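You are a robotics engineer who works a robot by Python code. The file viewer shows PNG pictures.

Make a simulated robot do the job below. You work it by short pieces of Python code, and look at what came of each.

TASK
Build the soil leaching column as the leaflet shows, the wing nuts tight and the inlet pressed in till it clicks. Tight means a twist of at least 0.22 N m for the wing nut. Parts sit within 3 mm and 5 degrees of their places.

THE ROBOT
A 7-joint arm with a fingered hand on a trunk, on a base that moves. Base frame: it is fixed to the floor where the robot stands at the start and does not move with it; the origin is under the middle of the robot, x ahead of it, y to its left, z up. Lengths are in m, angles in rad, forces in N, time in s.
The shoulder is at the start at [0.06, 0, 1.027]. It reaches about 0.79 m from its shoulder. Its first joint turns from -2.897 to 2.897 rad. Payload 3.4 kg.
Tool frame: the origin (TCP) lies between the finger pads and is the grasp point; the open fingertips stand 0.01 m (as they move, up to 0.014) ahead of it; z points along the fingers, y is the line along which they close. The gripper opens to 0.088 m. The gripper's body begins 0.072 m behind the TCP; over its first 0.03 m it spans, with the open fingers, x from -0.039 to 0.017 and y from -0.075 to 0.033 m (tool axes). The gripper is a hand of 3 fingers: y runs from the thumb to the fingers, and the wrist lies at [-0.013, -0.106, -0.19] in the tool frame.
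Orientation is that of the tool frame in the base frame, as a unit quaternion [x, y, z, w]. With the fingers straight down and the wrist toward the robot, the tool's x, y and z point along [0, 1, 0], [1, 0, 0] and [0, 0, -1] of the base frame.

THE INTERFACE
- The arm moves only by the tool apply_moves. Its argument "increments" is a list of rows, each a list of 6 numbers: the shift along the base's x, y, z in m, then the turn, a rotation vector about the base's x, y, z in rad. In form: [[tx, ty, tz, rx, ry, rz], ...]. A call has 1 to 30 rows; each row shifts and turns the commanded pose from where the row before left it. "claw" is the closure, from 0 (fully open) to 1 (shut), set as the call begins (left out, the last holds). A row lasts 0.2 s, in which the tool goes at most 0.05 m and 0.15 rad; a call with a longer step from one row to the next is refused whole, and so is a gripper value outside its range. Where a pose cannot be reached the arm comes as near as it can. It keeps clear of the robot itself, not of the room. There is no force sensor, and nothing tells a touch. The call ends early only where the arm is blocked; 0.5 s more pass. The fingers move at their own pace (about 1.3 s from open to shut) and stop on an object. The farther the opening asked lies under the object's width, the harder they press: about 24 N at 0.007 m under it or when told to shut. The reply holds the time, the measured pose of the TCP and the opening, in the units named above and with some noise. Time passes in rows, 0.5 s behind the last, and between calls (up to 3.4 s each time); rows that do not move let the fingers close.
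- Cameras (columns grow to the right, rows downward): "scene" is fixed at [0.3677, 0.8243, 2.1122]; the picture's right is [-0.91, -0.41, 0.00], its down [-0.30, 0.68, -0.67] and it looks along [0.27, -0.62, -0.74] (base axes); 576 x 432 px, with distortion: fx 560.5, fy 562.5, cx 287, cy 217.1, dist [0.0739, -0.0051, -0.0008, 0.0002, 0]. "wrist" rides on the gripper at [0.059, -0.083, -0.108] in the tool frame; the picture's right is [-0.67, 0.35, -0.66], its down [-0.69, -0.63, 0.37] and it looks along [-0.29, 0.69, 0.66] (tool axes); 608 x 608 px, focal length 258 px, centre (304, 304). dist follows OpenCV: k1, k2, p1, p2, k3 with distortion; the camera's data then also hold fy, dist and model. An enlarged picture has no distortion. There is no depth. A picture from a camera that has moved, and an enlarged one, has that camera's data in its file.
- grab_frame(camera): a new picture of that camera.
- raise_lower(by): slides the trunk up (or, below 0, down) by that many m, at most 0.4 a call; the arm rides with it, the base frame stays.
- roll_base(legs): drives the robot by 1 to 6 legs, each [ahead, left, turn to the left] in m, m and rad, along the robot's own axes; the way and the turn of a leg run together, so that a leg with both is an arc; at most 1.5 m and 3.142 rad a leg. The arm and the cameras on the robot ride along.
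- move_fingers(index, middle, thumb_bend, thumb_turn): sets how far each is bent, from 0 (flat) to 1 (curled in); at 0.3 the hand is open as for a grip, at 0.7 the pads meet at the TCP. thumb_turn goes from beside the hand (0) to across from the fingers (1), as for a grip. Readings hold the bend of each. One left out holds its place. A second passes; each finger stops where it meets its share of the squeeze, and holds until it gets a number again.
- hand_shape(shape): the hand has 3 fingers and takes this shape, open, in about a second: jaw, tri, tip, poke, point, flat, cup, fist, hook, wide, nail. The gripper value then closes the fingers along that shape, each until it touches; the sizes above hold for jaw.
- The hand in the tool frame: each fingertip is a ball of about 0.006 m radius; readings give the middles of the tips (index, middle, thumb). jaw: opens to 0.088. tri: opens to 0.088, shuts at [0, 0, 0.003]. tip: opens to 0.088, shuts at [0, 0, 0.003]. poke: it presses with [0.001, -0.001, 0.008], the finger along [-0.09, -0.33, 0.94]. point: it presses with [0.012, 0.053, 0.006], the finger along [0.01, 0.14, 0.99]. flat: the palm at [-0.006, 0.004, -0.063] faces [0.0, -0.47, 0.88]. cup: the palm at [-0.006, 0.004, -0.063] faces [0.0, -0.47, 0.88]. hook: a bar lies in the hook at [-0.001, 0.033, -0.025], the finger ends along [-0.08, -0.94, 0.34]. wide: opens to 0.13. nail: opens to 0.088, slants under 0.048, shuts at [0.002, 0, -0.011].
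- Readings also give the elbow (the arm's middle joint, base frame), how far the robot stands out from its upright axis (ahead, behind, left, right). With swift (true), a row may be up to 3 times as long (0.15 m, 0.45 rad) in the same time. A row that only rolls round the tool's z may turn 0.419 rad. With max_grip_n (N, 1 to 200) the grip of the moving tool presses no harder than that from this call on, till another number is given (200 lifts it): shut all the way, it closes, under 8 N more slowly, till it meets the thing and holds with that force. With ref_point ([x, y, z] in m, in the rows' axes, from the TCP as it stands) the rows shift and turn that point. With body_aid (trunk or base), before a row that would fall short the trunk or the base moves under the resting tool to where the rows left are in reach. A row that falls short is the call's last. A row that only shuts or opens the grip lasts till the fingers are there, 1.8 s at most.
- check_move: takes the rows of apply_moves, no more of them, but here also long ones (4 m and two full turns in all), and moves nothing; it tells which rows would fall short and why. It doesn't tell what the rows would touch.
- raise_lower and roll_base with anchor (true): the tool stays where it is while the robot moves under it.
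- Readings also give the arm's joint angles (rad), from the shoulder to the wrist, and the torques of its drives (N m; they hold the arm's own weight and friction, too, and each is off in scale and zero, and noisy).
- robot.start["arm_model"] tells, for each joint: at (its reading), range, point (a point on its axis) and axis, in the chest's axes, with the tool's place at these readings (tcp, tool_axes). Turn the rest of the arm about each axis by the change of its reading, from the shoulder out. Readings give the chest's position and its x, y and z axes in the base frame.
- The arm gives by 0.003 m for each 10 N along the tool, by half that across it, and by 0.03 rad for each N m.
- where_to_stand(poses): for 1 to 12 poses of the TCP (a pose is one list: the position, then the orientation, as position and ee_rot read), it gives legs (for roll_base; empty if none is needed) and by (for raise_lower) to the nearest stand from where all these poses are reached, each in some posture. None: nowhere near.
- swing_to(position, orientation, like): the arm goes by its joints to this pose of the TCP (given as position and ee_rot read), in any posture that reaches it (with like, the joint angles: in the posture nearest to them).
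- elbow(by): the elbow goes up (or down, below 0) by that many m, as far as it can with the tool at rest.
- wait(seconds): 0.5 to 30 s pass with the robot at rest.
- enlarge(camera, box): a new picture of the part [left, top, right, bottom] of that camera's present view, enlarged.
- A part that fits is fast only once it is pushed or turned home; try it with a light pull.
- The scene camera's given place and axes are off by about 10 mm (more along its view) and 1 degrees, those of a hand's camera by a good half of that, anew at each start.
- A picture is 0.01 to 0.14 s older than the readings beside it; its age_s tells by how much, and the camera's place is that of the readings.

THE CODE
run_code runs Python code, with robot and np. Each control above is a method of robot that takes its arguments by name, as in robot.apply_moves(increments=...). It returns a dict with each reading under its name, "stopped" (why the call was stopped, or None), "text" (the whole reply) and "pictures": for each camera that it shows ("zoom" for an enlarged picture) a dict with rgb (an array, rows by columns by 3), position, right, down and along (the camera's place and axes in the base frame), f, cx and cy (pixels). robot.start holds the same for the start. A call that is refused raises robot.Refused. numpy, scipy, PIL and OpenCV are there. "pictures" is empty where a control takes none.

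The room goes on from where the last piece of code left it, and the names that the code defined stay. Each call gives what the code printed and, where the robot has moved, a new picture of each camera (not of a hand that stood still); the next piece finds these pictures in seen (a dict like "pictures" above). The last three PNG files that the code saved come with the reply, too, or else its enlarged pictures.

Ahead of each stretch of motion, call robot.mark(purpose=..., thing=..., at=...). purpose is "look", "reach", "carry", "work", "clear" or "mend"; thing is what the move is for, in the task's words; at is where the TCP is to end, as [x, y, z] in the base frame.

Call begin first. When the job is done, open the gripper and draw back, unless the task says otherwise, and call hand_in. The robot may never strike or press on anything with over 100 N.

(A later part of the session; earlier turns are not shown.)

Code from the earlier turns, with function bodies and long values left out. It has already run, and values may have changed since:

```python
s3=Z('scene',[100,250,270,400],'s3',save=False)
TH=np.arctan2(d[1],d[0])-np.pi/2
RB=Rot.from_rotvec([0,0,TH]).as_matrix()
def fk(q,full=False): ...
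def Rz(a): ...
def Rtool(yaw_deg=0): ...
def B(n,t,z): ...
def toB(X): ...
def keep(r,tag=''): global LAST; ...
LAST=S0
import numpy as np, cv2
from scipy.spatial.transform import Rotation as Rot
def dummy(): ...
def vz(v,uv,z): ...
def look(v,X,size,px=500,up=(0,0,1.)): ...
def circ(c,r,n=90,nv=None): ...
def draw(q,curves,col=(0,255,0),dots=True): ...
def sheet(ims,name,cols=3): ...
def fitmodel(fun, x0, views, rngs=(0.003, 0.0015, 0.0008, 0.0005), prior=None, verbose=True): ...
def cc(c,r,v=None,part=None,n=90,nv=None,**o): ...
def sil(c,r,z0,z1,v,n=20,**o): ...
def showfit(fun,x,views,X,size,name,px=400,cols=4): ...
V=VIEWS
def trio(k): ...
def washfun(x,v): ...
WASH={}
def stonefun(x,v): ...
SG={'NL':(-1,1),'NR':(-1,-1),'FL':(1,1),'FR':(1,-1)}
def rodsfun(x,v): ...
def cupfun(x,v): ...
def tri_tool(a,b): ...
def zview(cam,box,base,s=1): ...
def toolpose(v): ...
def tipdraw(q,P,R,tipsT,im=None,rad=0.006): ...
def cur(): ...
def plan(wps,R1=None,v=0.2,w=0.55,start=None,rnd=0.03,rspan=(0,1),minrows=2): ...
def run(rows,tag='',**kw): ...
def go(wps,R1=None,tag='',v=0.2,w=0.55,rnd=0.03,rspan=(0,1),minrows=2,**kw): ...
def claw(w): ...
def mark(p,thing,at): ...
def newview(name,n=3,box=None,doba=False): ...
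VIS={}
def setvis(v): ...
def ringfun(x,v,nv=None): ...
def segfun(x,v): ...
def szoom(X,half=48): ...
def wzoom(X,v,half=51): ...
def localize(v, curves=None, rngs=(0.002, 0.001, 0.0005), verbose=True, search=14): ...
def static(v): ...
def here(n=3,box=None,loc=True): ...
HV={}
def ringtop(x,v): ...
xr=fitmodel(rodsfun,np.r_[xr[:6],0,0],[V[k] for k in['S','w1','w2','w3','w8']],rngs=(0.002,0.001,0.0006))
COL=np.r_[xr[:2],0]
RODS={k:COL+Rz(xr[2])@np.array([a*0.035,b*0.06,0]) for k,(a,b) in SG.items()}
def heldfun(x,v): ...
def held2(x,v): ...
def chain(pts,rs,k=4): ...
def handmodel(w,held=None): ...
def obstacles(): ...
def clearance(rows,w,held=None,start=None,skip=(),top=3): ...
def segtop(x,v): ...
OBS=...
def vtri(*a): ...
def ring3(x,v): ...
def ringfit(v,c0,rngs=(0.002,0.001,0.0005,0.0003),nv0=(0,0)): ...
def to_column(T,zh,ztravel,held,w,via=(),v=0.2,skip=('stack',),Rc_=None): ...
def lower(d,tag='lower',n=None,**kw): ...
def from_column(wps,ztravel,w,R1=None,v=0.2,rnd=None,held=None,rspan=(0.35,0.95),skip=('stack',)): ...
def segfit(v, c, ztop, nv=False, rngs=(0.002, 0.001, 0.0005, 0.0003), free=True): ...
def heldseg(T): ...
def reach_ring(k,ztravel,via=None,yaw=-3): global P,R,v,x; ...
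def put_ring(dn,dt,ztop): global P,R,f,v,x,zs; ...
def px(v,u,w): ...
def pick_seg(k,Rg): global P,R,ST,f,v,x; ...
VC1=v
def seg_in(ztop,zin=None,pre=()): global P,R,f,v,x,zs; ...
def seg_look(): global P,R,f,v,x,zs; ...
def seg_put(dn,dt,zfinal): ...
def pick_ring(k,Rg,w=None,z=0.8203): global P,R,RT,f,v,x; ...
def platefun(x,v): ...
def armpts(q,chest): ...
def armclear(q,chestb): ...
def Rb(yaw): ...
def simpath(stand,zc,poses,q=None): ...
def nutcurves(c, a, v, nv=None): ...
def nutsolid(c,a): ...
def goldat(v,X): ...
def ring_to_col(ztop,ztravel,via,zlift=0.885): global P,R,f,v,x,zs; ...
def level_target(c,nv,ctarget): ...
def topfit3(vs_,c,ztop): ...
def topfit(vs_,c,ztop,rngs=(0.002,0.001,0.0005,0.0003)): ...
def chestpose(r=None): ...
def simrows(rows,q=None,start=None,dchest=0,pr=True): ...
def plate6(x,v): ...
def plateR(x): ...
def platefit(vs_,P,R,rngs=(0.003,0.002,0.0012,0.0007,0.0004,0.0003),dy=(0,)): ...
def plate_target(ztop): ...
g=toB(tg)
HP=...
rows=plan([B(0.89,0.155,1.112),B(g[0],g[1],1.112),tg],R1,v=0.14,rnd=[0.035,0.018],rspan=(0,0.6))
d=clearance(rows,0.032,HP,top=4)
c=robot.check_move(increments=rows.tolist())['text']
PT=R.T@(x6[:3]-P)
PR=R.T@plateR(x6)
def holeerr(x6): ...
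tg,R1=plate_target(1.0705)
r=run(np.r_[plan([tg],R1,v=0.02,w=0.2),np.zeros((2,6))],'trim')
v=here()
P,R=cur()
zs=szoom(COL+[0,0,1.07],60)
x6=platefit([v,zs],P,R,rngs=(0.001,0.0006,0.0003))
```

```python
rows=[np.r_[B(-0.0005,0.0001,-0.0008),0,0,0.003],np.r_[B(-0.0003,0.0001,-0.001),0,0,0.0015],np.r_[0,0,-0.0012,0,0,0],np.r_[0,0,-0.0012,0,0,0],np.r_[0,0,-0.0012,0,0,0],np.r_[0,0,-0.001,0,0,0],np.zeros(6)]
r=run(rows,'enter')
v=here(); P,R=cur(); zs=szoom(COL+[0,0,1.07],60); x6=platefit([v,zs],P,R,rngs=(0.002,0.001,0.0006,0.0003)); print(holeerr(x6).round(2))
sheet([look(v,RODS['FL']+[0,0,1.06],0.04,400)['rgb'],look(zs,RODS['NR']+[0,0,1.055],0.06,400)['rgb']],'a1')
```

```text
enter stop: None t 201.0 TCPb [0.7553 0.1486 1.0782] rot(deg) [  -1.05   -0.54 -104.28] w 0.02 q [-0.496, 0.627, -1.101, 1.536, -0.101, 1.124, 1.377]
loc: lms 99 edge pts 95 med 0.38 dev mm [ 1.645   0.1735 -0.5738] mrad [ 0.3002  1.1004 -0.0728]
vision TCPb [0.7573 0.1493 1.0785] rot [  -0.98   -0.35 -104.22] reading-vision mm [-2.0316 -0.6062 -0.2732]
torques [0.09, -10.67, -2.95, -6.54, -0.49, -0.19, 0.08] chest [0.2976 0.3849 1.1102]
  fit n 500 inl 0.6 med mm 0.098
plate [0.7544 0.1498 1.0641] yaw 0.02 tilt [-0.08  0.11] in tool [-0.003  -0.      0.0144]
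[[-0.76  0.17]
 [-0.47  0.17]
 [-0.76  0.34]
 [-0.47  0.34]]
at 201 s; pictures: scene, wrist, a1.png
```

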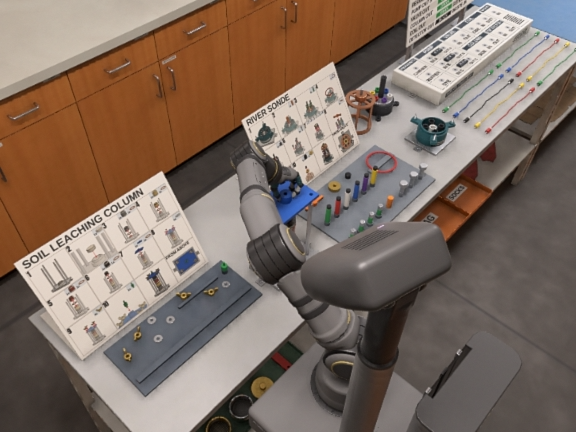

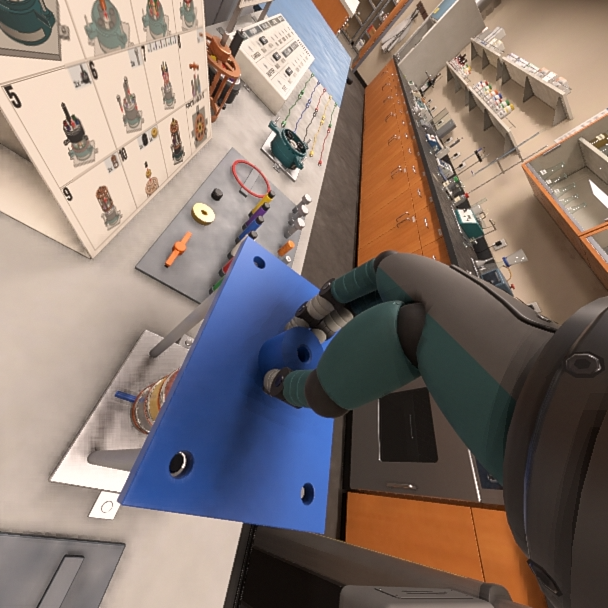

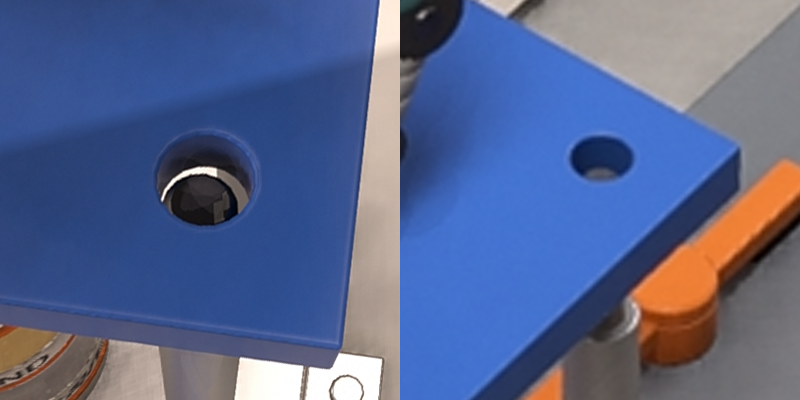

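```python
r=run([np.r_[B(0.0004*a,-0.0001*a,-0.0247*b),0,0,0] for a,b in ((0.6,0.06),(0.4,0.11),(0,0.14),(0,0.14),(0,0.14),(0,0.14),(0,0.11),(0,0.08),(0,0.05),(0,0.03))],'slide')
v=here(); P,R=cur(); zs=szoom(COL+[0,0,1.04],60); x6=platefit([v,zs],P,R,rngs=(0.002,0.001,0.0006,0.0003)); print(holeerr(x6).round(2))
sheet([look(v,COL+[0,0,1.04],0.2,450)['rgb'],look(zs,COL+[0,0,1.035],0.2,450)['rgb']],'a1')
```

```text
slide stop: None t 203.2 TCPb [0.7564 0.1495 1.0538] rot(deg) [  -0.94   -0.62 -104.28] w 0.02 q [-0.49, 0.658, -1.082, 1.58, -0.087, 1.066, 1.401]
loc: lms 88 edge pts 88 med 0.36 dev mm [1.1465 0.8842 1.2341] mrad [ 1.4481  1.5741 -1.5616]
vision TCPb [0.7578 0.1499 1.0543] rot [  -0.99   -0.37 -104.21] reading-vision mm [-1.3671 -0.351  -0.5043]
torques [0.02, -9.79, -2.51, -5.16, -0.22, -0.16, 0.04] chest [0.2975 0.3849 1.1102]
  fit n 503 inl 0.54 med mm 0.121
plate [0.7548 0.1504 1.0401] yaw -0.16 tilt [-0.02  0.04] in tool [-0.003   0.      0.0142]
[[-0.12  0.88]
 [-0.23  0.88]
 [-0.12  0.81]
 [-0.23  0.81]]
at 203 s; pictures: scene, wrist, a1.png
```

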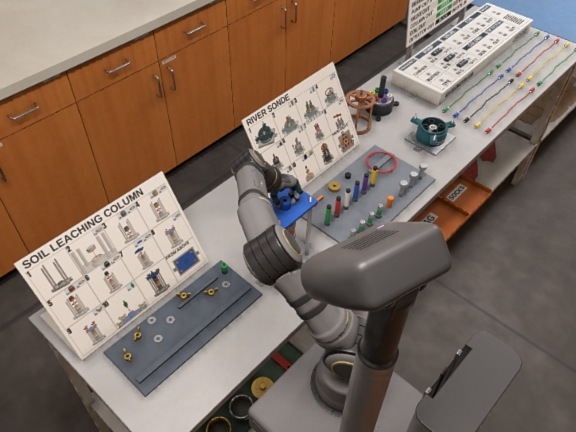

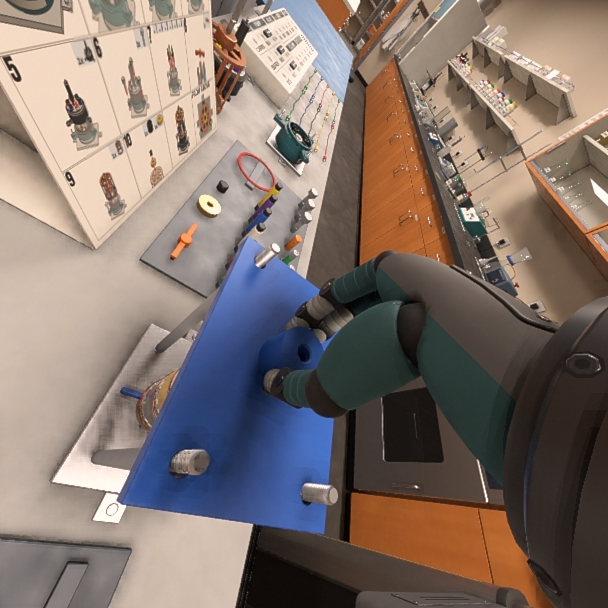

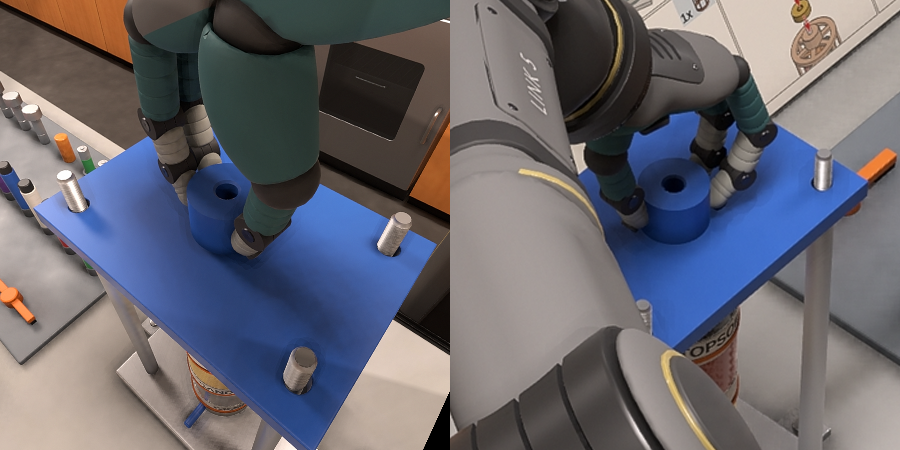

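```python
mark('clear','top plate',P+[0,0,0.05])
r=run([[0]*6]*2,'open',claw=claw(0.046)); VIS.update(t=LAST['time_s'])
OBS['stack']=(COL[:2],0.016,1.0622)
for i,(a,b) in enumerate([(a,b) for a in(-0.025,0.025) for b in (-0.05,0,0.05)]): OBS['pl%d'%i]=((COL+RB@[a,b,0])[:2],0.035,1.0402)
p=toB(P); w=toB(WASH['wa4'][:3])
rows=plan([B(p[0],p[1],1.105),B(0.785,0.36,1.11),B(w[0]-0.01,w[1]-0.02,1.07)],Rtool(0),v=0.2,w=0.7,rnd=[0.025,0.1],rspan=(0.1,1))
d=clearance(rows,0.046,skip=('stack',)+tuple('pl%d'%i for i in range(6))); simrows(rows); c=robot.check_move(increments=rows.tolist())['text']; print(c)
if d>0.005 and c.startswith('every'):
    mark('reach','washer',WASH['wa4'][:3])
    r=run(rows,'to washers')
    r=keep(robot.hand_shape(shape='nail'),'nail'); print(r['fingertips'],r['bend'])
    r=keep(robot.raise_lower(by=-0.14),'lower'); print(toB(r['elbow']))
    v=here(); P,R=cur()
    zs=szoom(COL+[0,0,1.03],60); x6=fitmodel(lambda x,v:plate6(np.r_[x[:2],1.04,x[2],0,0],v),np.r_[x6[:2],x6[3]],[zs],rngs=(0.001,0.0005)); print(toB(np.r_[x6[:2],0]),np.degrees(x6[2]-TH))
    sheet([look(zs,COL+[0,0,1.0],0.22,450)['rgb']],'a1')
for nm,uv in (('bar2 left',(540,333)),('bar2 right',(763,160))):
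    s3['o'],s3['R']=V['S']['o'],V['S']['R']; print(nm,toB(vz(s3,uv,0.8135)[0]))
```

```text
open stop: None t 204.8 TCPb [0.7567 0.1484 1.0539] rot(deg) [  -1.05   -0.54 -104.28] w 0.045 q [-0.489, 0.658, -1.08, 1.581, -0.086, 1.063, 1.401]
clear: [('NR', 17, 'middle', 0), ('FL', 25, 'thumb', 0), ('FR', 29, 'index', 0)] rows 17
sim: q [-1.09  0.24 -0.79  1.84 -0.1   0.53  0.44] err 0.0 forearm (0.155, 'FL', 0) elbow [0.419 0.447 1.358] min|q6| 0.53 min q4 1.51
every row is in reach
fingertips at the last pose, as now bent (base frame): [[0.965, 0.253, 1.066], [0.961, 0.239, 1.065], [0.908, 0.267, 1.067]]
to washers stop: None t 208.7 TCPb [0.8105 0.5357 1.0691] rot(deg) [-0.07 -0.09 -0.4 ] w 0.045 q [-1.056, 0.218, -0.74, 1.848, -0.15, 0.527, 0.478]
nail stop: None t 209.6 TCPb [0.8103 0.5355 1.0693] rot(deg) [ 0.    0.   -0.56] w 0.079 q [-1.056, 0.216, -0.74, 1.85, -0.15, 0.527, 0.48]
[[0.0, 0.0461, 0.0023], [-0.0077, -0.0021, -0.0366], [-0.0002, -0.0489, 0.0022]] [0.32, 0.9, 0.34, 0.98]
lower stop: None t 212.1 TCPb [0.8096 0.5348 0.9311] rot(deg) [ 0.   0.  -0.4] w 0.0811 q [-1.087, 0.225, -0.777, 1.848, -0.126, 0.525, 0.461]
[0.4182 0.4452 1.2211]
loc: lms 168 edge pts 72 med 0.36 dev mm [ 1.0674 -0.585  -0.2125] mrad [ 1.6843 -1.1538  0.3415]
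vision TCPb [0.8105 0.5354 0.9295] rot [-0.15  0.   -0.43] reading-vision mm [-0.8667 -0.5688  1.5543]
torques [0.83, -7.5, -0.87, -6.66, 0.01, -0.4, 0.01] chest [0.298  0.3865 0.9717]
  fit n 335 inl 0.61 med mm 0.12
[0.7546 0.1504 0.    ] -0.07841728497161658
bar2 left [0.8514 0.4597 0.8135]
bar2 right [0.8483 0.3234 0.8135]
at 215 s; pictures: scene, wrist, a1.png
```

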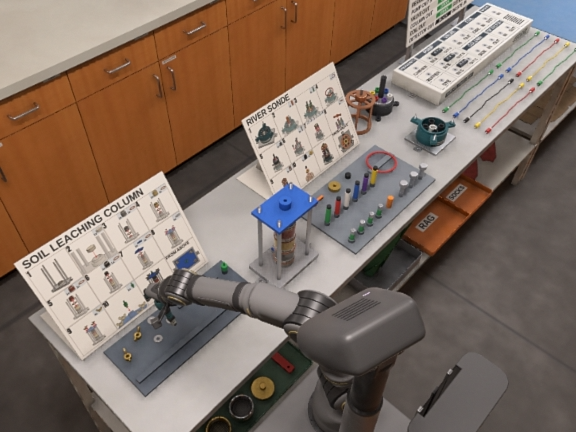

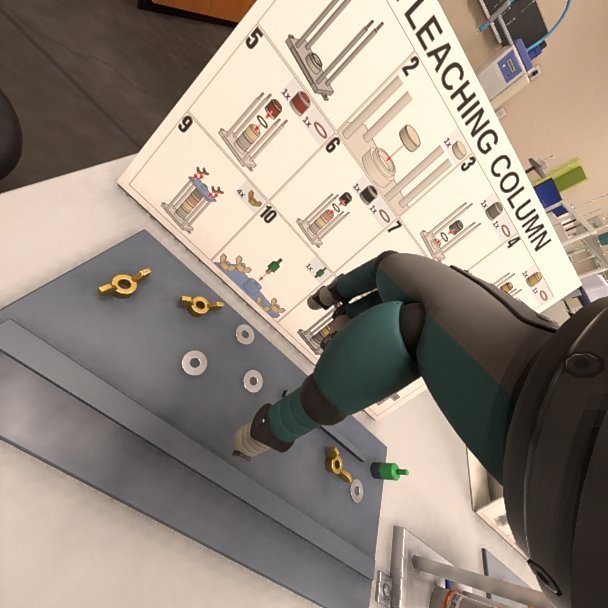

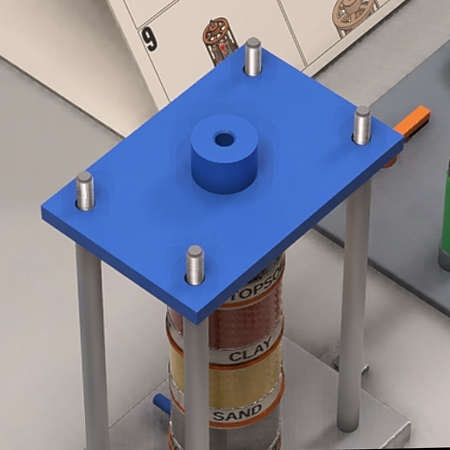

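```python
w=WASH['wa4']; tg=np.r_[w[:2],0.828]
rows=plan([np.r_[w[:2],0.87],tg],Rtool(0),v=0.13); simrows(rows)
r=run(np.r_[rows,np.zeros((1,6))],'to wa4',claw=claw(0.032)); print(r['fingertips'],r['bend'])
v=here(); P,R=cur()
xw=fitmodel(lambda x,v:washfun(np.r_[x,0.8094,0.01085,0.0043],v),w[:2],[v],rngs=(0.0015,0.001,0.0005)); print(toB(np.r_[xw,0]),toB(w[:3]))
zw=wzoom(P,v); zs=szoom(P)
sheet([tipdraw(look(a,P+[0,0,-0.003],0.075,600),P,R,LAST['fingertips']) for a in (zw,zs)],'a1')
```

```text
sim: q [-0.97  0.49 -0.64  1.88  0.03  0.26  0.44] err 0.0 forearm (0.271, 'NL', 0) elbow [0.459 0.494 1.189] min|q6| 0.26 min q4 1.85
to wa4 stop: None t 219.1 TCPb [0.8204 0.5545 0.8277] rot(deg) [0.   0.   0.01] w 0.0315 q [-0.962, 0.482, -0.632, 1.888, 0.019, 0.26, 0.447]
[[0.0011, 0.0215, -0.0098], [-0.0073, -0.0028, -0.0386], [0.0005, -0.0236, -0.0112]] [0.65, 0.93, 0.45, 1.0]
loc: lms 88 edge pts 27 med 0.56 dev mm [-0.0471  0.9384 -0.486 ] mrad [-1.4881 -0.7373  0.2209]
vision TCPb [0.8213 0.5552 0.8279] rot [-0.17  0.07  0.05] reading-vision mm [-0.956  -0.7415 -0.1981]
torques [0.31, -10.13, -1.51, -5.81, 0.0, -0.49, 0.09] chest [0.2981 0.3866 0.9716]
  fit n 37 inl 0.97 med mm 0.065
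[0.8217 0.5559 0.    ] [0.8217 0.5558 0.8094]
at 219 s; pictures: scene, wrist, a1.png
```

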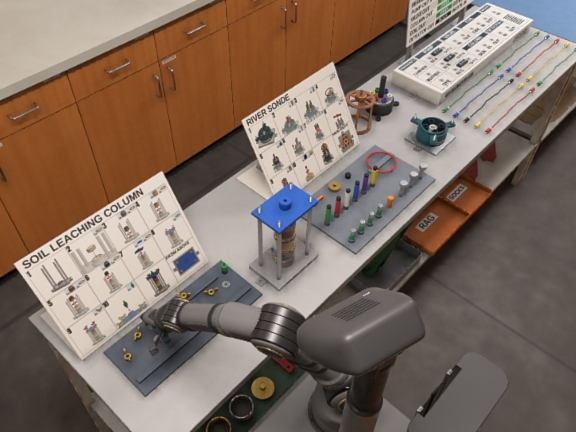

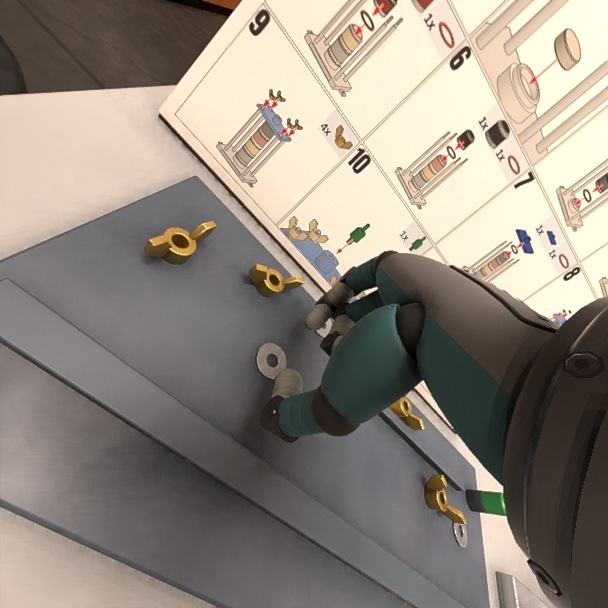

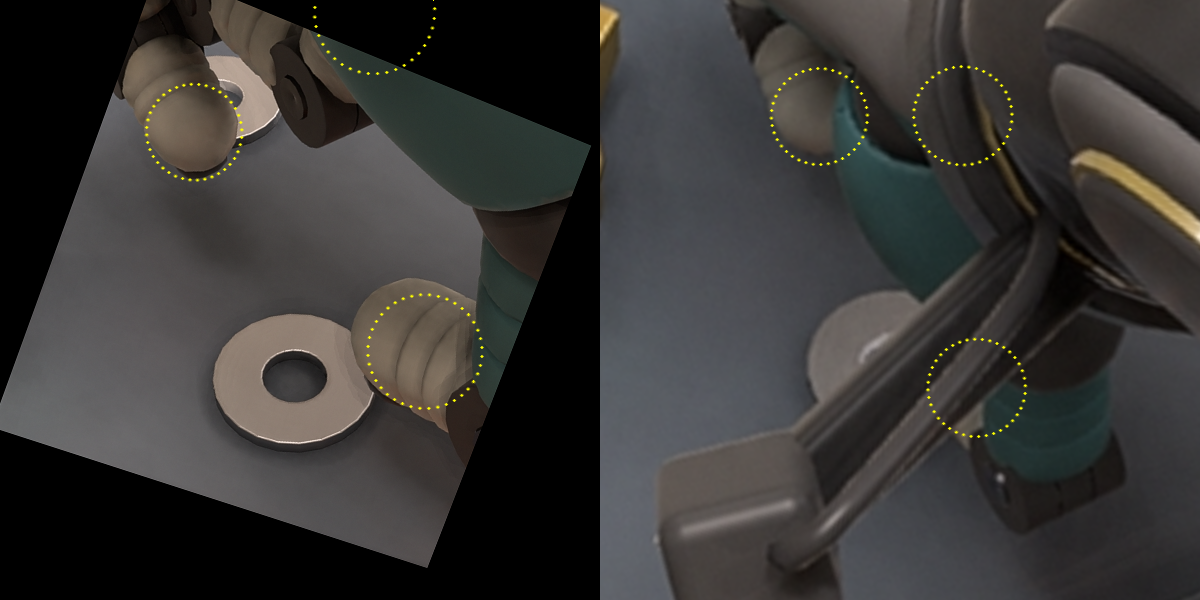

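```python
def force(q,dtau):
    cp,cR=chestpose(); c,R,pts,axs=fk(np.array(q),True); J=np.cross(axs,c-pts)   # 7x3
    W=np.array([0.5,1,1,1,1.5,2,1.])
    F=np.linalg.lstsq(J*W[:,None],-np.array(dtau)*W,rcond=None)[0]; return toB(cR@F)
tau0=np.array(LAST['joint torques'])
tips_=np.array(LAST['fingertips']); MID=(tips_[0]+tips_[2])/2
tg=np.r_[xw,0.8076+0.0048]-Rtool(0)@MID; print(toB(tg))
r=run(np.r_[plan([tg],Rtool(0),v=0.04),np.zeros((1,6))],'down'); print(r['fingertips'],r['bend'],r['joint torques'],'F',force(r['joint angles'],np.array(r['joint torques'])-tau0))
v=here(); P,R=cur()
zw=wzoom(P+[0,0,0.008],v)
sheet([tipdraw(look(zw,P+[0,0,0.008],0.07,600),P,R,LAST['fingertips'])],'a1')
```

```text
[0.8227 0.5551 0.8019]
down stop: None t 220.5 TCPb [0.8228 0.5541 0.8049] rot(deg) [0.29 0.21 0.01] w 0.0316 q [-0.913, 0.538, -0.579, 1.894, 0.047, 0.197, 0.438]
[[0.0009, 0.0223, -0.011], [-0.0073, -0.0028, -0.0386], [0.0005, -0.0236, -0.0112]] [0.65, 0.93, 0.46, 1.0] [-0.8, -8.91, -0.83, -3.86, 0.08, -0.15, 0.06] F [ 1.6627 -0.2094  2.9078]
loc: lms 66 edge pts 21 med 0.45 dev mm [ 0.416   0.4631 -0.0345] mrad [-0.1386 -0.1523  0.4608]
vision TCPb [0.8225 0.5551 0.8033] rot [ 0.2   0.19 -0.01] reading-vision mm [ 0.282  -0.9581  1.5955]
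torques [-0.8, -8.91, -0.83, -3.86, 0.08, -0.15, 0.06] chest [0.2978 0.3864 0.9717]
at 221 s; pictures: scene, wrist, a1.png
```

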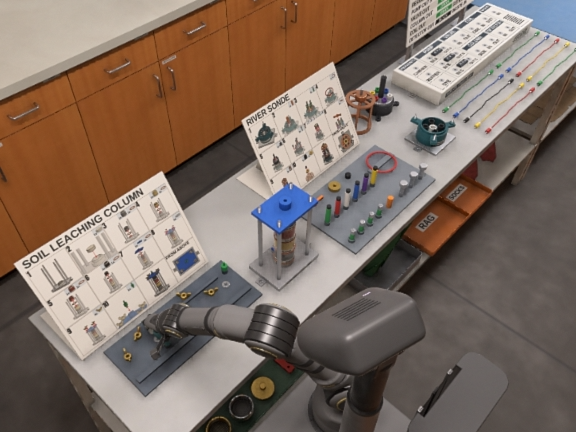

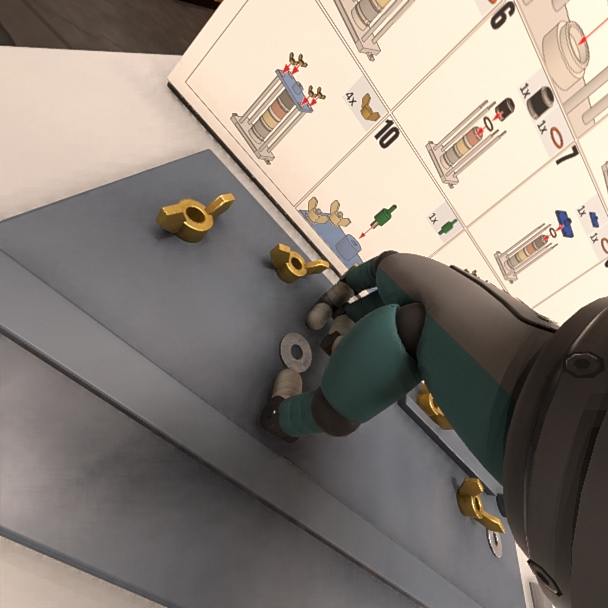

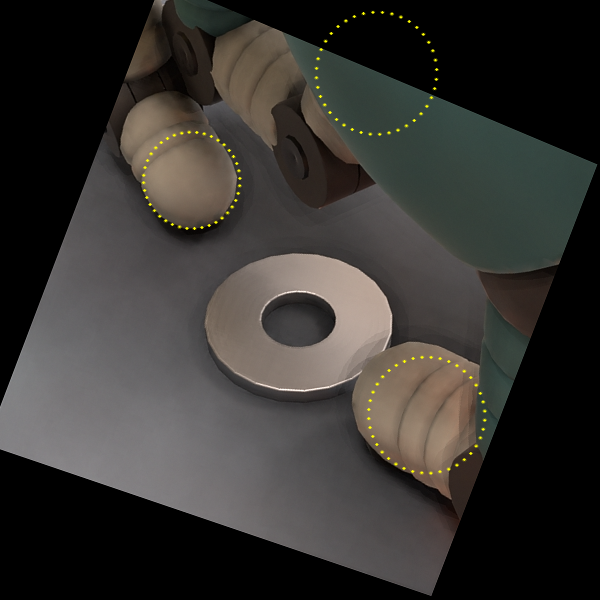

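```python
r=run([[0,0,-0.0008,0,0,0]]+[[0]*6]*8,'close',claw=1.0,max_grip_n=5); print(r['fingertips'],r['bend'],r['joint torques'])
v=here(); P,R=cur(); zw=wzoom(P+[0,0,0.008],v); im1=look(zw,P+[0,0,0.008],0.06,500)['rgb']
mark('carry','washer',RODS['FR']+[0,0,1.04])
r=run([[0,0,0.008,0,0,0]]*3,'lift'); print(r['fingertips'],r['bend'],r['joint torques'])
v=here(); P,R=cur(); zw=wzoom(P+[0,0,0.008],v)
sheet([im1,look(zw,P+[0,0,0.008],0.06,500)['rgb']],'a1')
```

```text
close stop: None t 222.5 TCPb [0.8227 0.5546 0.8047] rot(deg) [ 0.39  0.14 -0.08] w 0.016 q [-0.911, 0.538, -0.578, 1.892, 0.047, 0.197, 0.438]
[[0.0033, 0.0125, -0.0114], [-0.0084, -0.003, -0.0466], [0.0027, -0.0163, -0.0109]] [0.73, 0.99, 0.5, 1.0] [-0.2, -8.75, -0.9, -3.21, 0.01, -0.04, 0.0]
loc: lms 66 edge pts 22 med 0.46 dev mm [ 0.3812  0.4986 -0.0922] mrad [-0.0201  0.0689  0.6849]
vision TCPb [0.8225 0.5556 0.8031] rot [0.24 0.2  0.  ] reading-vision mm [ 0.2106 -1.0065  1.6103]
torques [-0.2, -8.75, -0.9, -3.21, 0.01, -0.04, 0.0] chest [0.2976 0.3864 0.9716]
lift stop: None t 223.7 TCPb [0.8221 0.5564 0.825 ] rot(deg) [0.29 0.21 0.01] w 0.0149 q [-0.944, 0.487, -0.613, 1.885, 0.026, 0.257, 0.442]
[[0.0027, 0.0118, -0.0098], [-0.0084, -0.003, -0.0466], [0.0027, -0.0163, -0.0109]] [0.73, 0.99, 0.5, 1.0] [0.33, -10.78, -1.57, -5.49, 0.0, -0.45, 0.03]
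loc: lms 88 edge pts 14 med 0.42 dev mm [-0.3966  0.3951 -0.0561] mrad [-0.7863  1.0993 -1.2414]
vision TCPb [0.8216 0.5564 0.8248] rot [0.16 0.31 0.06] reading-vision mm [ 0.5758 -0.0214  0.1621]
torques [0.33, -10.78, -1.57, -5.49, 0.0, -0.45, 0.03] chest [0.2981 0.3866 0.9716]
at 224 s; pictures: scene, wrist, a1.png
```

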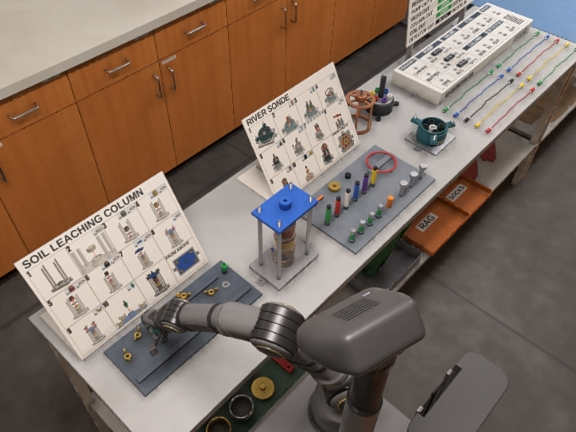

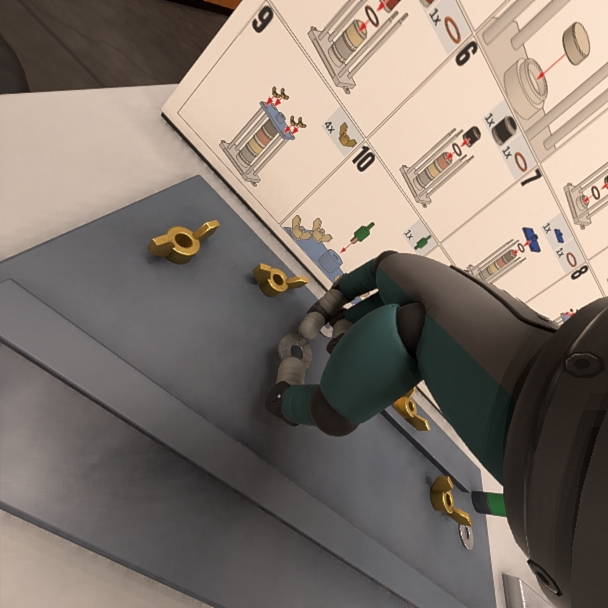

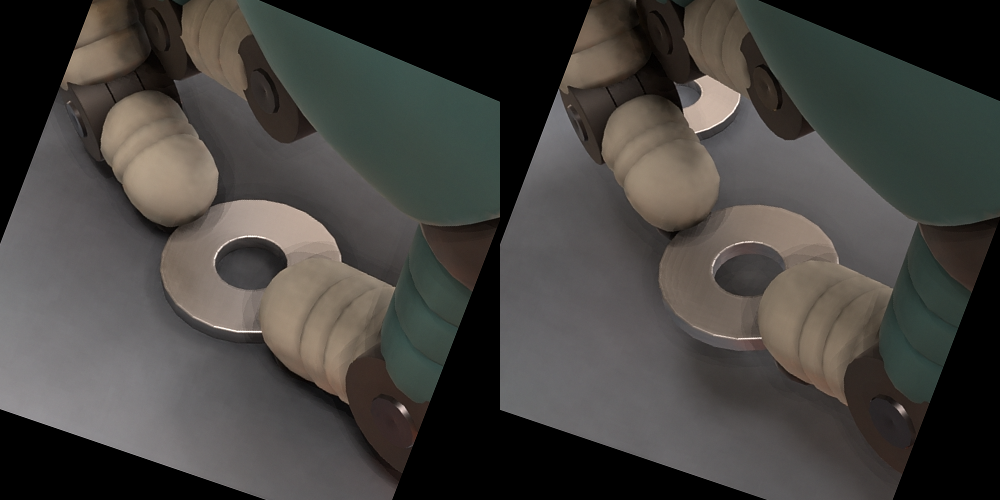

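```python
def wash5(x,v):
    nv=np.array([x[3],x[4],1.]); nv/=np.linalg.norm(nv)
    return [cc(x[:3],0.0108,v,nv=nv,n=120),cc(x[:3],0.00432,v,nv=nv,n=70)]
def washfit(vs_,c0,nv0=(0,0),zs_=0.0006,rngs=(0.0012,0.0007,0.0004,0.0002)):
    x=fitmodel(wash5,np.r_[c0,nv0],vs_,rngs=rngs,prior=[.01,.01,zs_*0.1,.3,.3]); return x
vm=HV[list(HV)[-2]]; Pm,Rm=toolpose(vm)
xm=washfit([vm],np.r_[xw,0.8094],zs_=0.0001); print('on mat',toB(xm[:3]),xm[3:],Rm.T@(xm[:3]-Pm))
for zs_ in (0.0006,0.1):
    xh=washfit([zw],P+R@(Rm.T@(xm[:3]-Pm)+[0,0,0.0006]),zs_=zs_); print('held',toB(xh[:3]),toB(np.r_[xh[3:],1]),R.T@(xh[:3]-P))
sheet([draw(look(zw,xh[:3],0.04,500),[c[0][::3] for c in wash5(xh,zw)])],'a1')
```

```text
fit n 175 inl 0.83 med mm 0.041
on mat [0.8219 0.5558 0.8094] [0.0006 0.0244] [ 0.0003 -0.0006 -0.0063]
  fit n 162 inl 0.91 med mm 0.018
held [0.82   0.5577 0.8316] [0.0174 0.0424 1.    ] [ 0.0012 -0.0016 -0.0068]
  fit n 162 inl 0.92 med mm 0.016
held [0.82   0.5577 0.8317] [0.0179 0.0425 1.    ] [ 0.0013 -0.0016 -0.0068]
at 224 s; pictures: a1.png
```

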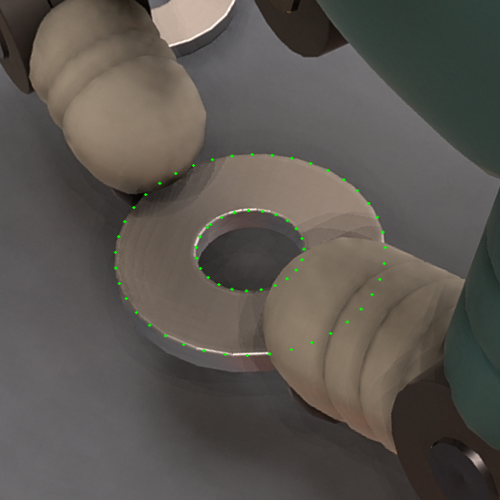

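```python
vp=HV[list(HV)[-3]]
xx=fitmodel(lambda x,v:[cc(np.r_[x[:2],0.8094],x[2],v,n=120),cc(np.r_[x[:2],0.8094],x[3],v,n=70)],np.r_[xw,0.0109,0.0043],[vp],rngs=(0.0005,0.0003,0.0002)); print(xx)
WRO,WRI=xx[2:]
def wash5(x,v):
    nv=np.array([x[3],x[4],1.]); nv/=np.linalg.norm(nv)
    return [cc(x[:3],WRO,v,nv=nv,n=120),cc(x[:3],WRI,v,nv=nv,n=70)]
def washfit(vs_,c0,nv0=(0,0),rngs=(0.0012,0.0007,0.0004,0.0002),zp=0.00005):
    return fitmodel(wash5,np.r_[c0,nv0],vs_,rngs=rngs,prior=[.01,.01,zp,.3,.3])
for a in (vm,zw):
    Pa,Ra=toolpose(a); xh=washfit([a],Pa+Ra@[0.001,-0.001,-0.006],zp=0.1); print(toB(np.r_[xh[3:],1]),Ra.T@(xh[:3]-Pa))
```

```text
fit n 190 inl 0.96 med mm 0.022
[0.9531 0.275  0.011  0.0043]
  fit n 173 inl 0.9 med mm 0.027
[-0.0045  0.0057  1.    ] [ 0.0001 -0.0004 -0.006 ]
  fit n 166 inl 0.89 med mm 0.033
[0.0216 0.0473 1.    ] [ 0.0004 -0.0003 -0.0051]
at 224 s; pictures: none, as the robot has not moved
```

```python
WT=np.array([0.0005,-0.0005,-0.0054]); WN=R.T@np.r_[xh[3:],1]; WASH.pop('wa4')
def rodtip(vs_,k,rngs=(0.001,0.0005,0.0003)):
    def f(x,v): 
        c=np.r_[x[:2],0]; return [cc(c+[0,0,ZT],RTIP,v,n=40)]+sil(c,0.0038,1.045,1.056,v,12)
    x=fitmodel(f,RODS[k][:2],vs_,rngs=rngs); return np.r_[x,ZT],f
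ZT,RTIP=1.0585,0.003
# true tip height and radius from the earlier close views
cv_=[a for a in HV.values() if toB(a['o'])[2]>1.15][:3]+[VC1]
def washer_to(k,yaw=0):
    global v,P,R,xh,zw,zs
    P,R=cur(); p=toB(P); R1=Rtool(yaw); nv=R1@WN; nv/=nv[2]
    ax=np.cross(nv,[0,0,1.])/np.linalg.norm(nv); R1=Rot.from_rotvec(ax*0.8).as_matrix()@R1
    tg=RODS[k]+[0,0,ZT+0.0055]-R1@WT; g=toB(tg)
    rows=plan([B(p[0],p[1],max(p[2]+0.03,0.87)),B(0.80,max(0.31,min(p[1],0.36)),1.088),B(g[0],g[1],1.088),tg],R1,v=0.19,rnd=[0.03,0.07,0.022])
    d=clearance(rows+0,0.022,start=(P+[0,0,0.008],R),skip=(k,'n1','n2','n3','n4')); simrows(rows); c=robot.check_move(increments=rows.tolist())['text'].split('\n')[0]; print(c)
    if d>0.002 and c.startswith('every'):
        mark('carry','washer',tg-[0,0,0.02])
        r=run(np.r_[rows,np.zeros((1,6))],'to '+k); washer_look(k)
def washer_look(k):
    global v,P,R,xh,zw,zs,WT,WN
    v=here(); P,R=cur(); zw=wzoom(P+[0,0,0.003],v); zs=szoom(P)
    nv=R@WN; xh=washfit([zw],P+R@WT,nv[:2]/nv[2],rngs=(0.0015,0.001,0.0005,0.0003,0.0002),zp=0.0002)
    print('washer',toB(xh[:3]),'tilt',toB(np.r_[xh[3:],1])[:2],'in tool',R.T@(xh[:3]-P),'rod',toB(RODS[k]),'err mm',(toB(xh[:3]-RODS[k])[:2]*1000).round(2))
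    sheet([draw(look(a,xh[:3]-[0,0,0.005],0.05,500),[c[0][::4] for c in wash5(xh,a)]+[circ(RODS[k]+[0,0,ZT],RTIP,16),circ(RODS[k]+[0,0,1.04],0.004,16)]) for a in (zw,zs)],'a1')
washer_to('FR')
```

```text
clear: [('pl3', 15, 'thumb', 18), ('pl0', 16, 'thumb', 18), ('n3w1', 20, 'index', 0)] rows 19
sim: q [ 0.22  0.6  -0.96  1.05  1.07  1.39 -1.03] err 0.0 forearm (0.145, 'NR', 18) elbow [0.512 0.321 1.175] min|q6| 0.28 min q4 0.96
every row is in reach
to FR stop: None t 228.9 TCPb [0.7925 0.0882 1.0592] rot(deg) [ 2.7  -0.97  0.33] w 0.0139 q [0.25, 0.607, -0.932, 1.018, 1.068, 1.396, -1.019]
loc: lms 112 edge pts 0 med 0.38 dev mm [ 0.1692  0.2431 -0.5695] mrad [-1.5188  0.645  -1.5861]
vision TCPb [0.7924 0.0883 1.0592] rot [ 2.54 -0.97  0.3 ] reading-vision mm [ 0.0895 -0.1253  0.0016]
torques [0.36, -12.23, -1.76, -5.49, 0.33, -0.25, 0.05] chest [0.2987 0.3863 0.9706]
  fit n 172 inl 0.84 med mm 0.045
washer [0.7925 0.0886 1.064 ] tilt [0.0133 0.1943] in tool [ 0.0005  0.0002 -0.0047] rod [0.7898 0.0895 0.    ] err mm [ 2.69 -0.88]
at 229 s; pictures: scene, wrist, a1.png
```

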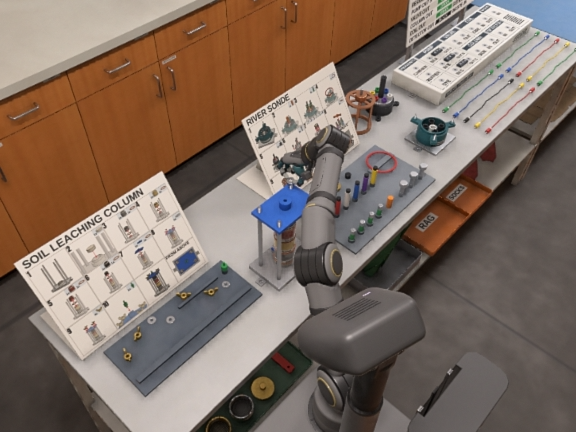

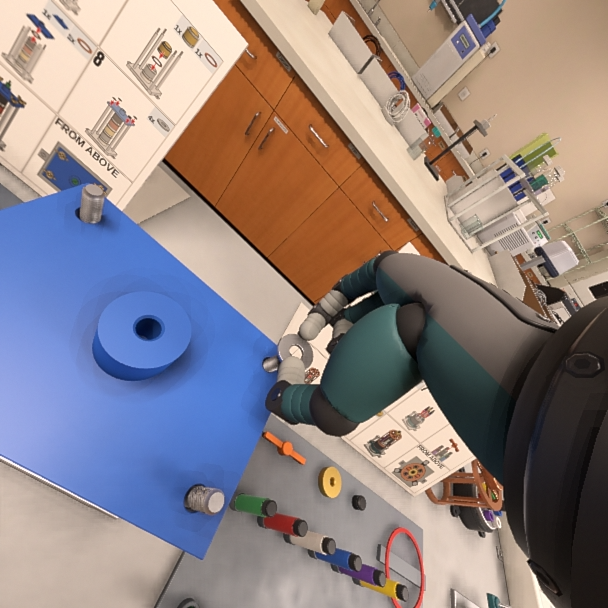

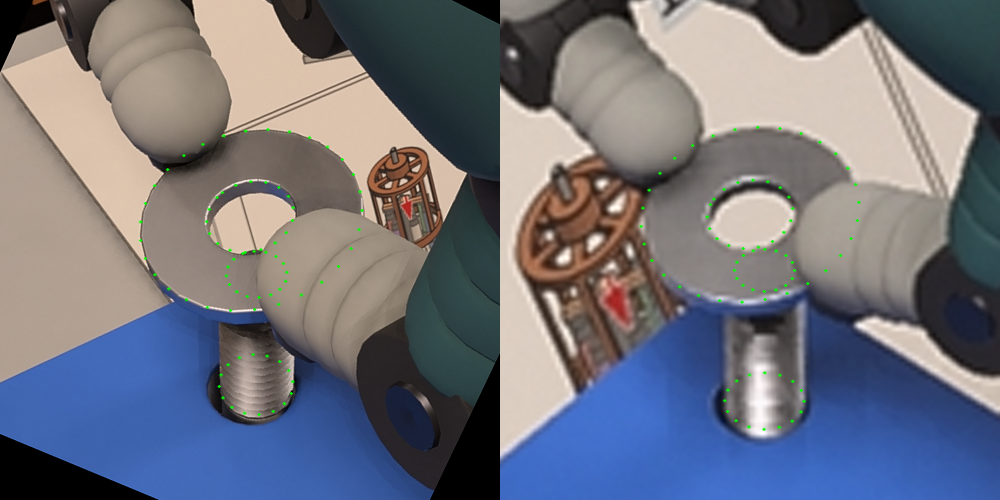

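```python
def washer_trim(k,z,frac=0.7,gain=0.85):
    global WT,WN
    P,R=cur(); WT=R.T@(xh[:3]-P); WN=R.T@np.r_[xh[3:],1]
    c=xh[:3]-0.001*np.r_[xh[3:],1]; e=(RODS[k]-c)*[1,1,0]
    P1,R1=level_target(c,np.r_[xh[3:]*frac+1e-9,1],np.r_[(c+gain*e)[:2],z-0.001])
    r=run(np.r_[plan([P1],R1,v=0.03,w=0.3),np.zeros((1,6))],'trim'); washer_look(k)
washer_trim('FR',1.0625)
```

```text
trim stop: None t 230.4 TCPb [0.79   0.0894 1.0573] rot(deg) [10.23 -1.34  0.19] w 0.0139 q [0.365, 0.661, -0.869, 0.934, 1.152, 1.501, -0.958]
loc: lms 131 edge pts 5 med 0.44 dev mm [-0.5217 -0.31    0.253 ] mrad [-0.1375  1.0647 -0.2612]
vision TCPb [0.7905 0.0891 1.0571] rot [10.12 -1.41  0.22] reading-vision mm [-0.4505  0.2198  0.2129]
torques [0.67, -12.61, -1.57, -5.54, 0.42, -0.16, 0.08] chest [0.2987 0.3863 0.9706]
  fit n 174 inl 0.8 med mm 0.047
washer [0.7906 0.0889 1.0618] tilt [0.0035 0.0679] in tool [ 0.0006  0.0002 -0.0047] rod [0.7898 0.0895 0.    ] err mm [ 0.73 -0.61]
at 230 s; pictures: scene, wrist, a1.png
```

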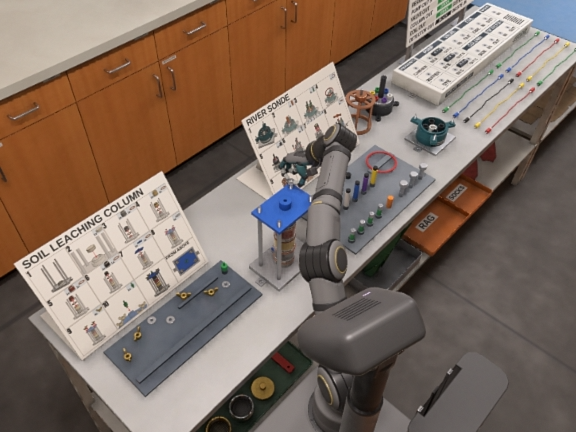

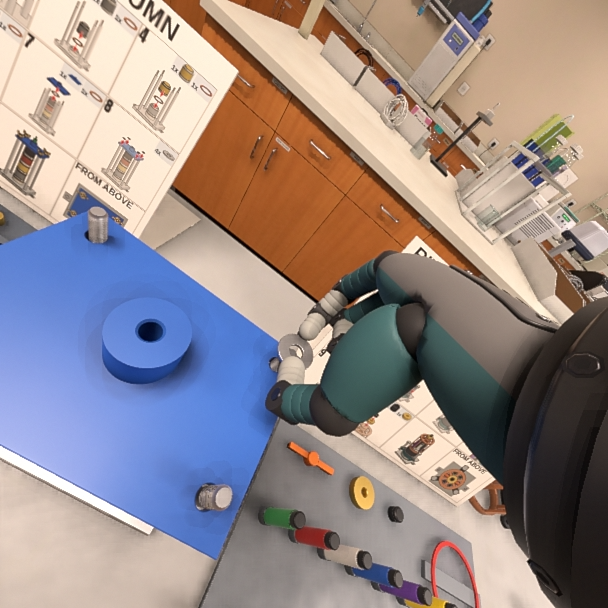

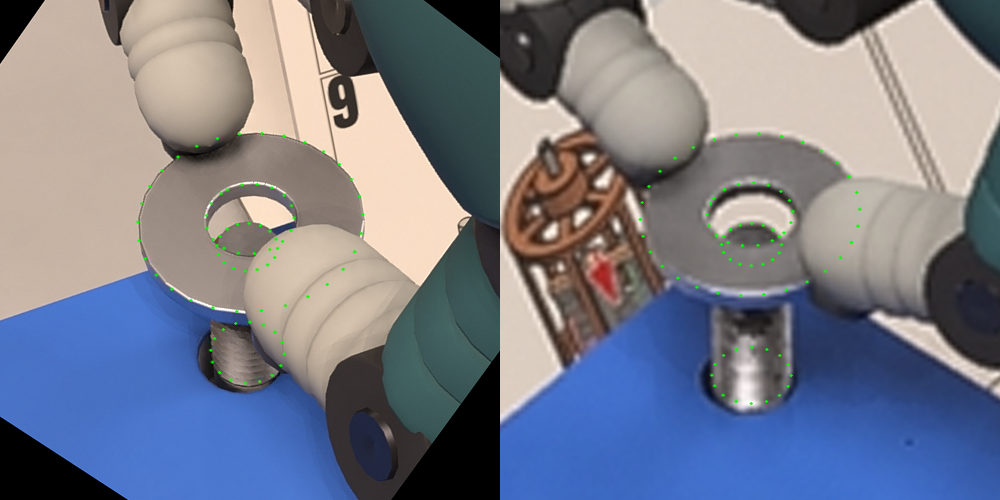

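```python
WT=R.T@(xh[:3]-P); WN=R.T@np.r_[xh[3:],1]; tau0=np.array(LAST['joint torques'])
r=run([np.r_[B(-0.0004,0.00035,-0.0008),0,0,0]]+[[0,0,-0.0013,0,0,0]]*4+[[0,0,-0.0006,0,0,0]],'enter'); print('F',force(r['joint angles'],np.array(r['joint torques'])-tau0))
washer_look('FR')
```

```text
enter stop: None t 231.9 TCPb [0.7898 0.0892 1.052 ] rot(deg) [10.35 -1.56  0.19] w 0.0138 q [0.353, 0.653, -0.867, 0.97, 1.147, 1.485, -0.977]
F [ 1.2315 -0.03   -0.2426]
loc: lms 121 edge pts 5 med 0.4 dev mm [-0.4926 -0.458  -0.2723] mrad [1.4532 1.8549 2.2368]
vision TCPb [0.7895 0.0895 1.051 ] rot [10.32 -1.46  0.23] reading-vision mm [ 0.2772 -0.3005  0.9981]
torques [0.58, -12.97, -1.85, -5.17, 0.25, -0.07, 0.06] chest [0.2988 0.3863 0.9706]
  fit n 166 inl 0.77 med mm 0.048
washer [0.7899 0.0891 1.0557] tilt [0.0388 0.054 ] in tool [ 0.0004  0.0006 -0.0047] rod [0.7898 0.0895 0.    ] err mm [ 0.1  -0.41]
at 232 s; pictures: scene, wrist, a1.png
```

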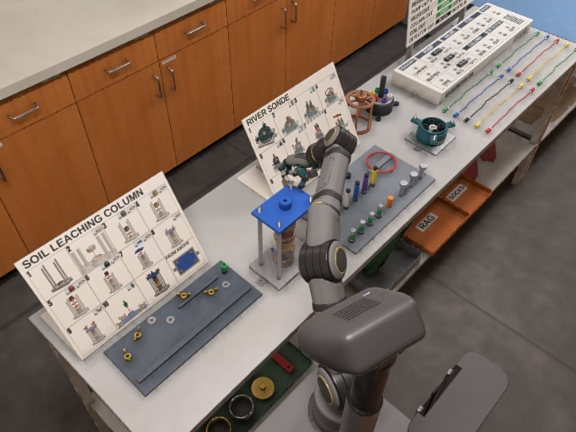

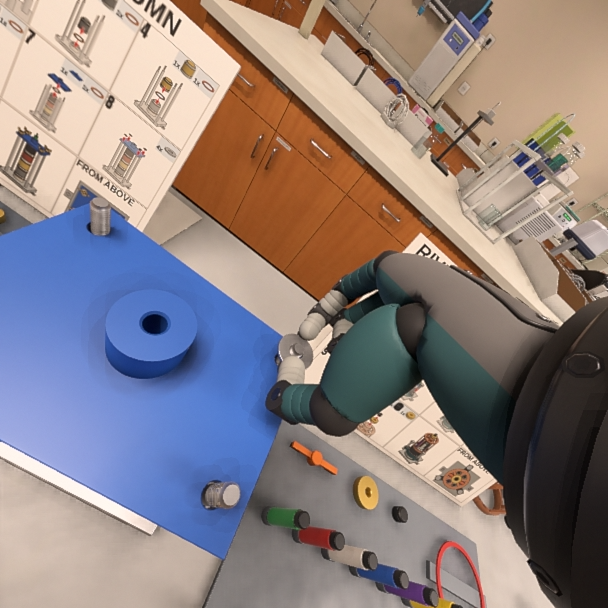

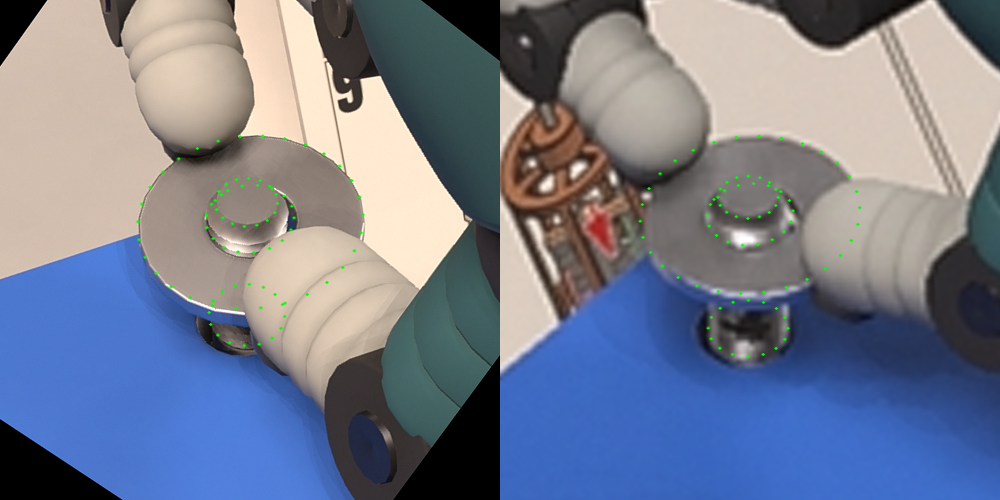

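```python
def washer_drop(k,dz=-0.009,dxy=(0,0)):
    global v,P,R,xh
    r=run([np.r_[B(dxy[0]*a,dxy[1]*a,dz*b),0,0,0] for a,b in ((1,0.2),(0,0.3),(0,0.3),(0,0.2))],'slide')
    mark('clear','washer',cur()[0])
    r=run([[0]*6]*2,'open',claw=claw(0.032))
    v=here(); P,R=cur(); zw=wzoom(P,v)
    xh=fitmodel(wash5,np.r_[RODS[k][:2],1.042,0,0],[zw],rngs=(0.0015,0.001,0.0005,0.0003),prior=[.0002,.0002,.01,.3,.3]); print('washer',toB(xh[:3]),xh[3:])
    sheet([look(zw,RODS[k]+[0,0,1.045],0.05,400)['rgb']],'a1')
washer_drop('FR',dxy=(0.0004,0.0002))
```

```text
slide stop: None t 233.1 TCPb [0.7903 0.0909 1.0419] rot(deg) [10.44 -1.63  0.19] w 0.0138 q [0.335, 0.644, -0.866, 1.018, 1.141, 1.459, -1.002]
open stop: None t 234.5 TCPb [0.7888 0.0901 1.0407] rot(deg) [10.44 -1.63  0.19] w 0.0312 q [0.335, 0.644, -0.866, 1.021, 1.141, 1.457, -1.005]
loc: lms 116 edge pts 7 med 0.46 dev mm [ 0.1251  0.2045 -0.2393] mrad [ 1.9809 -0.0211 -1.2908]
vision TCPb [0.789  0.0898 1.0408] rot [10.33 -1.46  0.22] reading-vision mm [-0.1394  0.3402 -0.1285]
torques [0.28, -12.84, -1.75, -5.4, 0.39, -0.19, 0.04] chest [0.2986 0.3863 0.9706]
  fit n 191 inl 0.75 med mm 0.059
washer [0.7899 0.0894 1.0418] [ 0.0077 -0.0017]
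at 235 s; pictures: scene, wrist, a1.png
```

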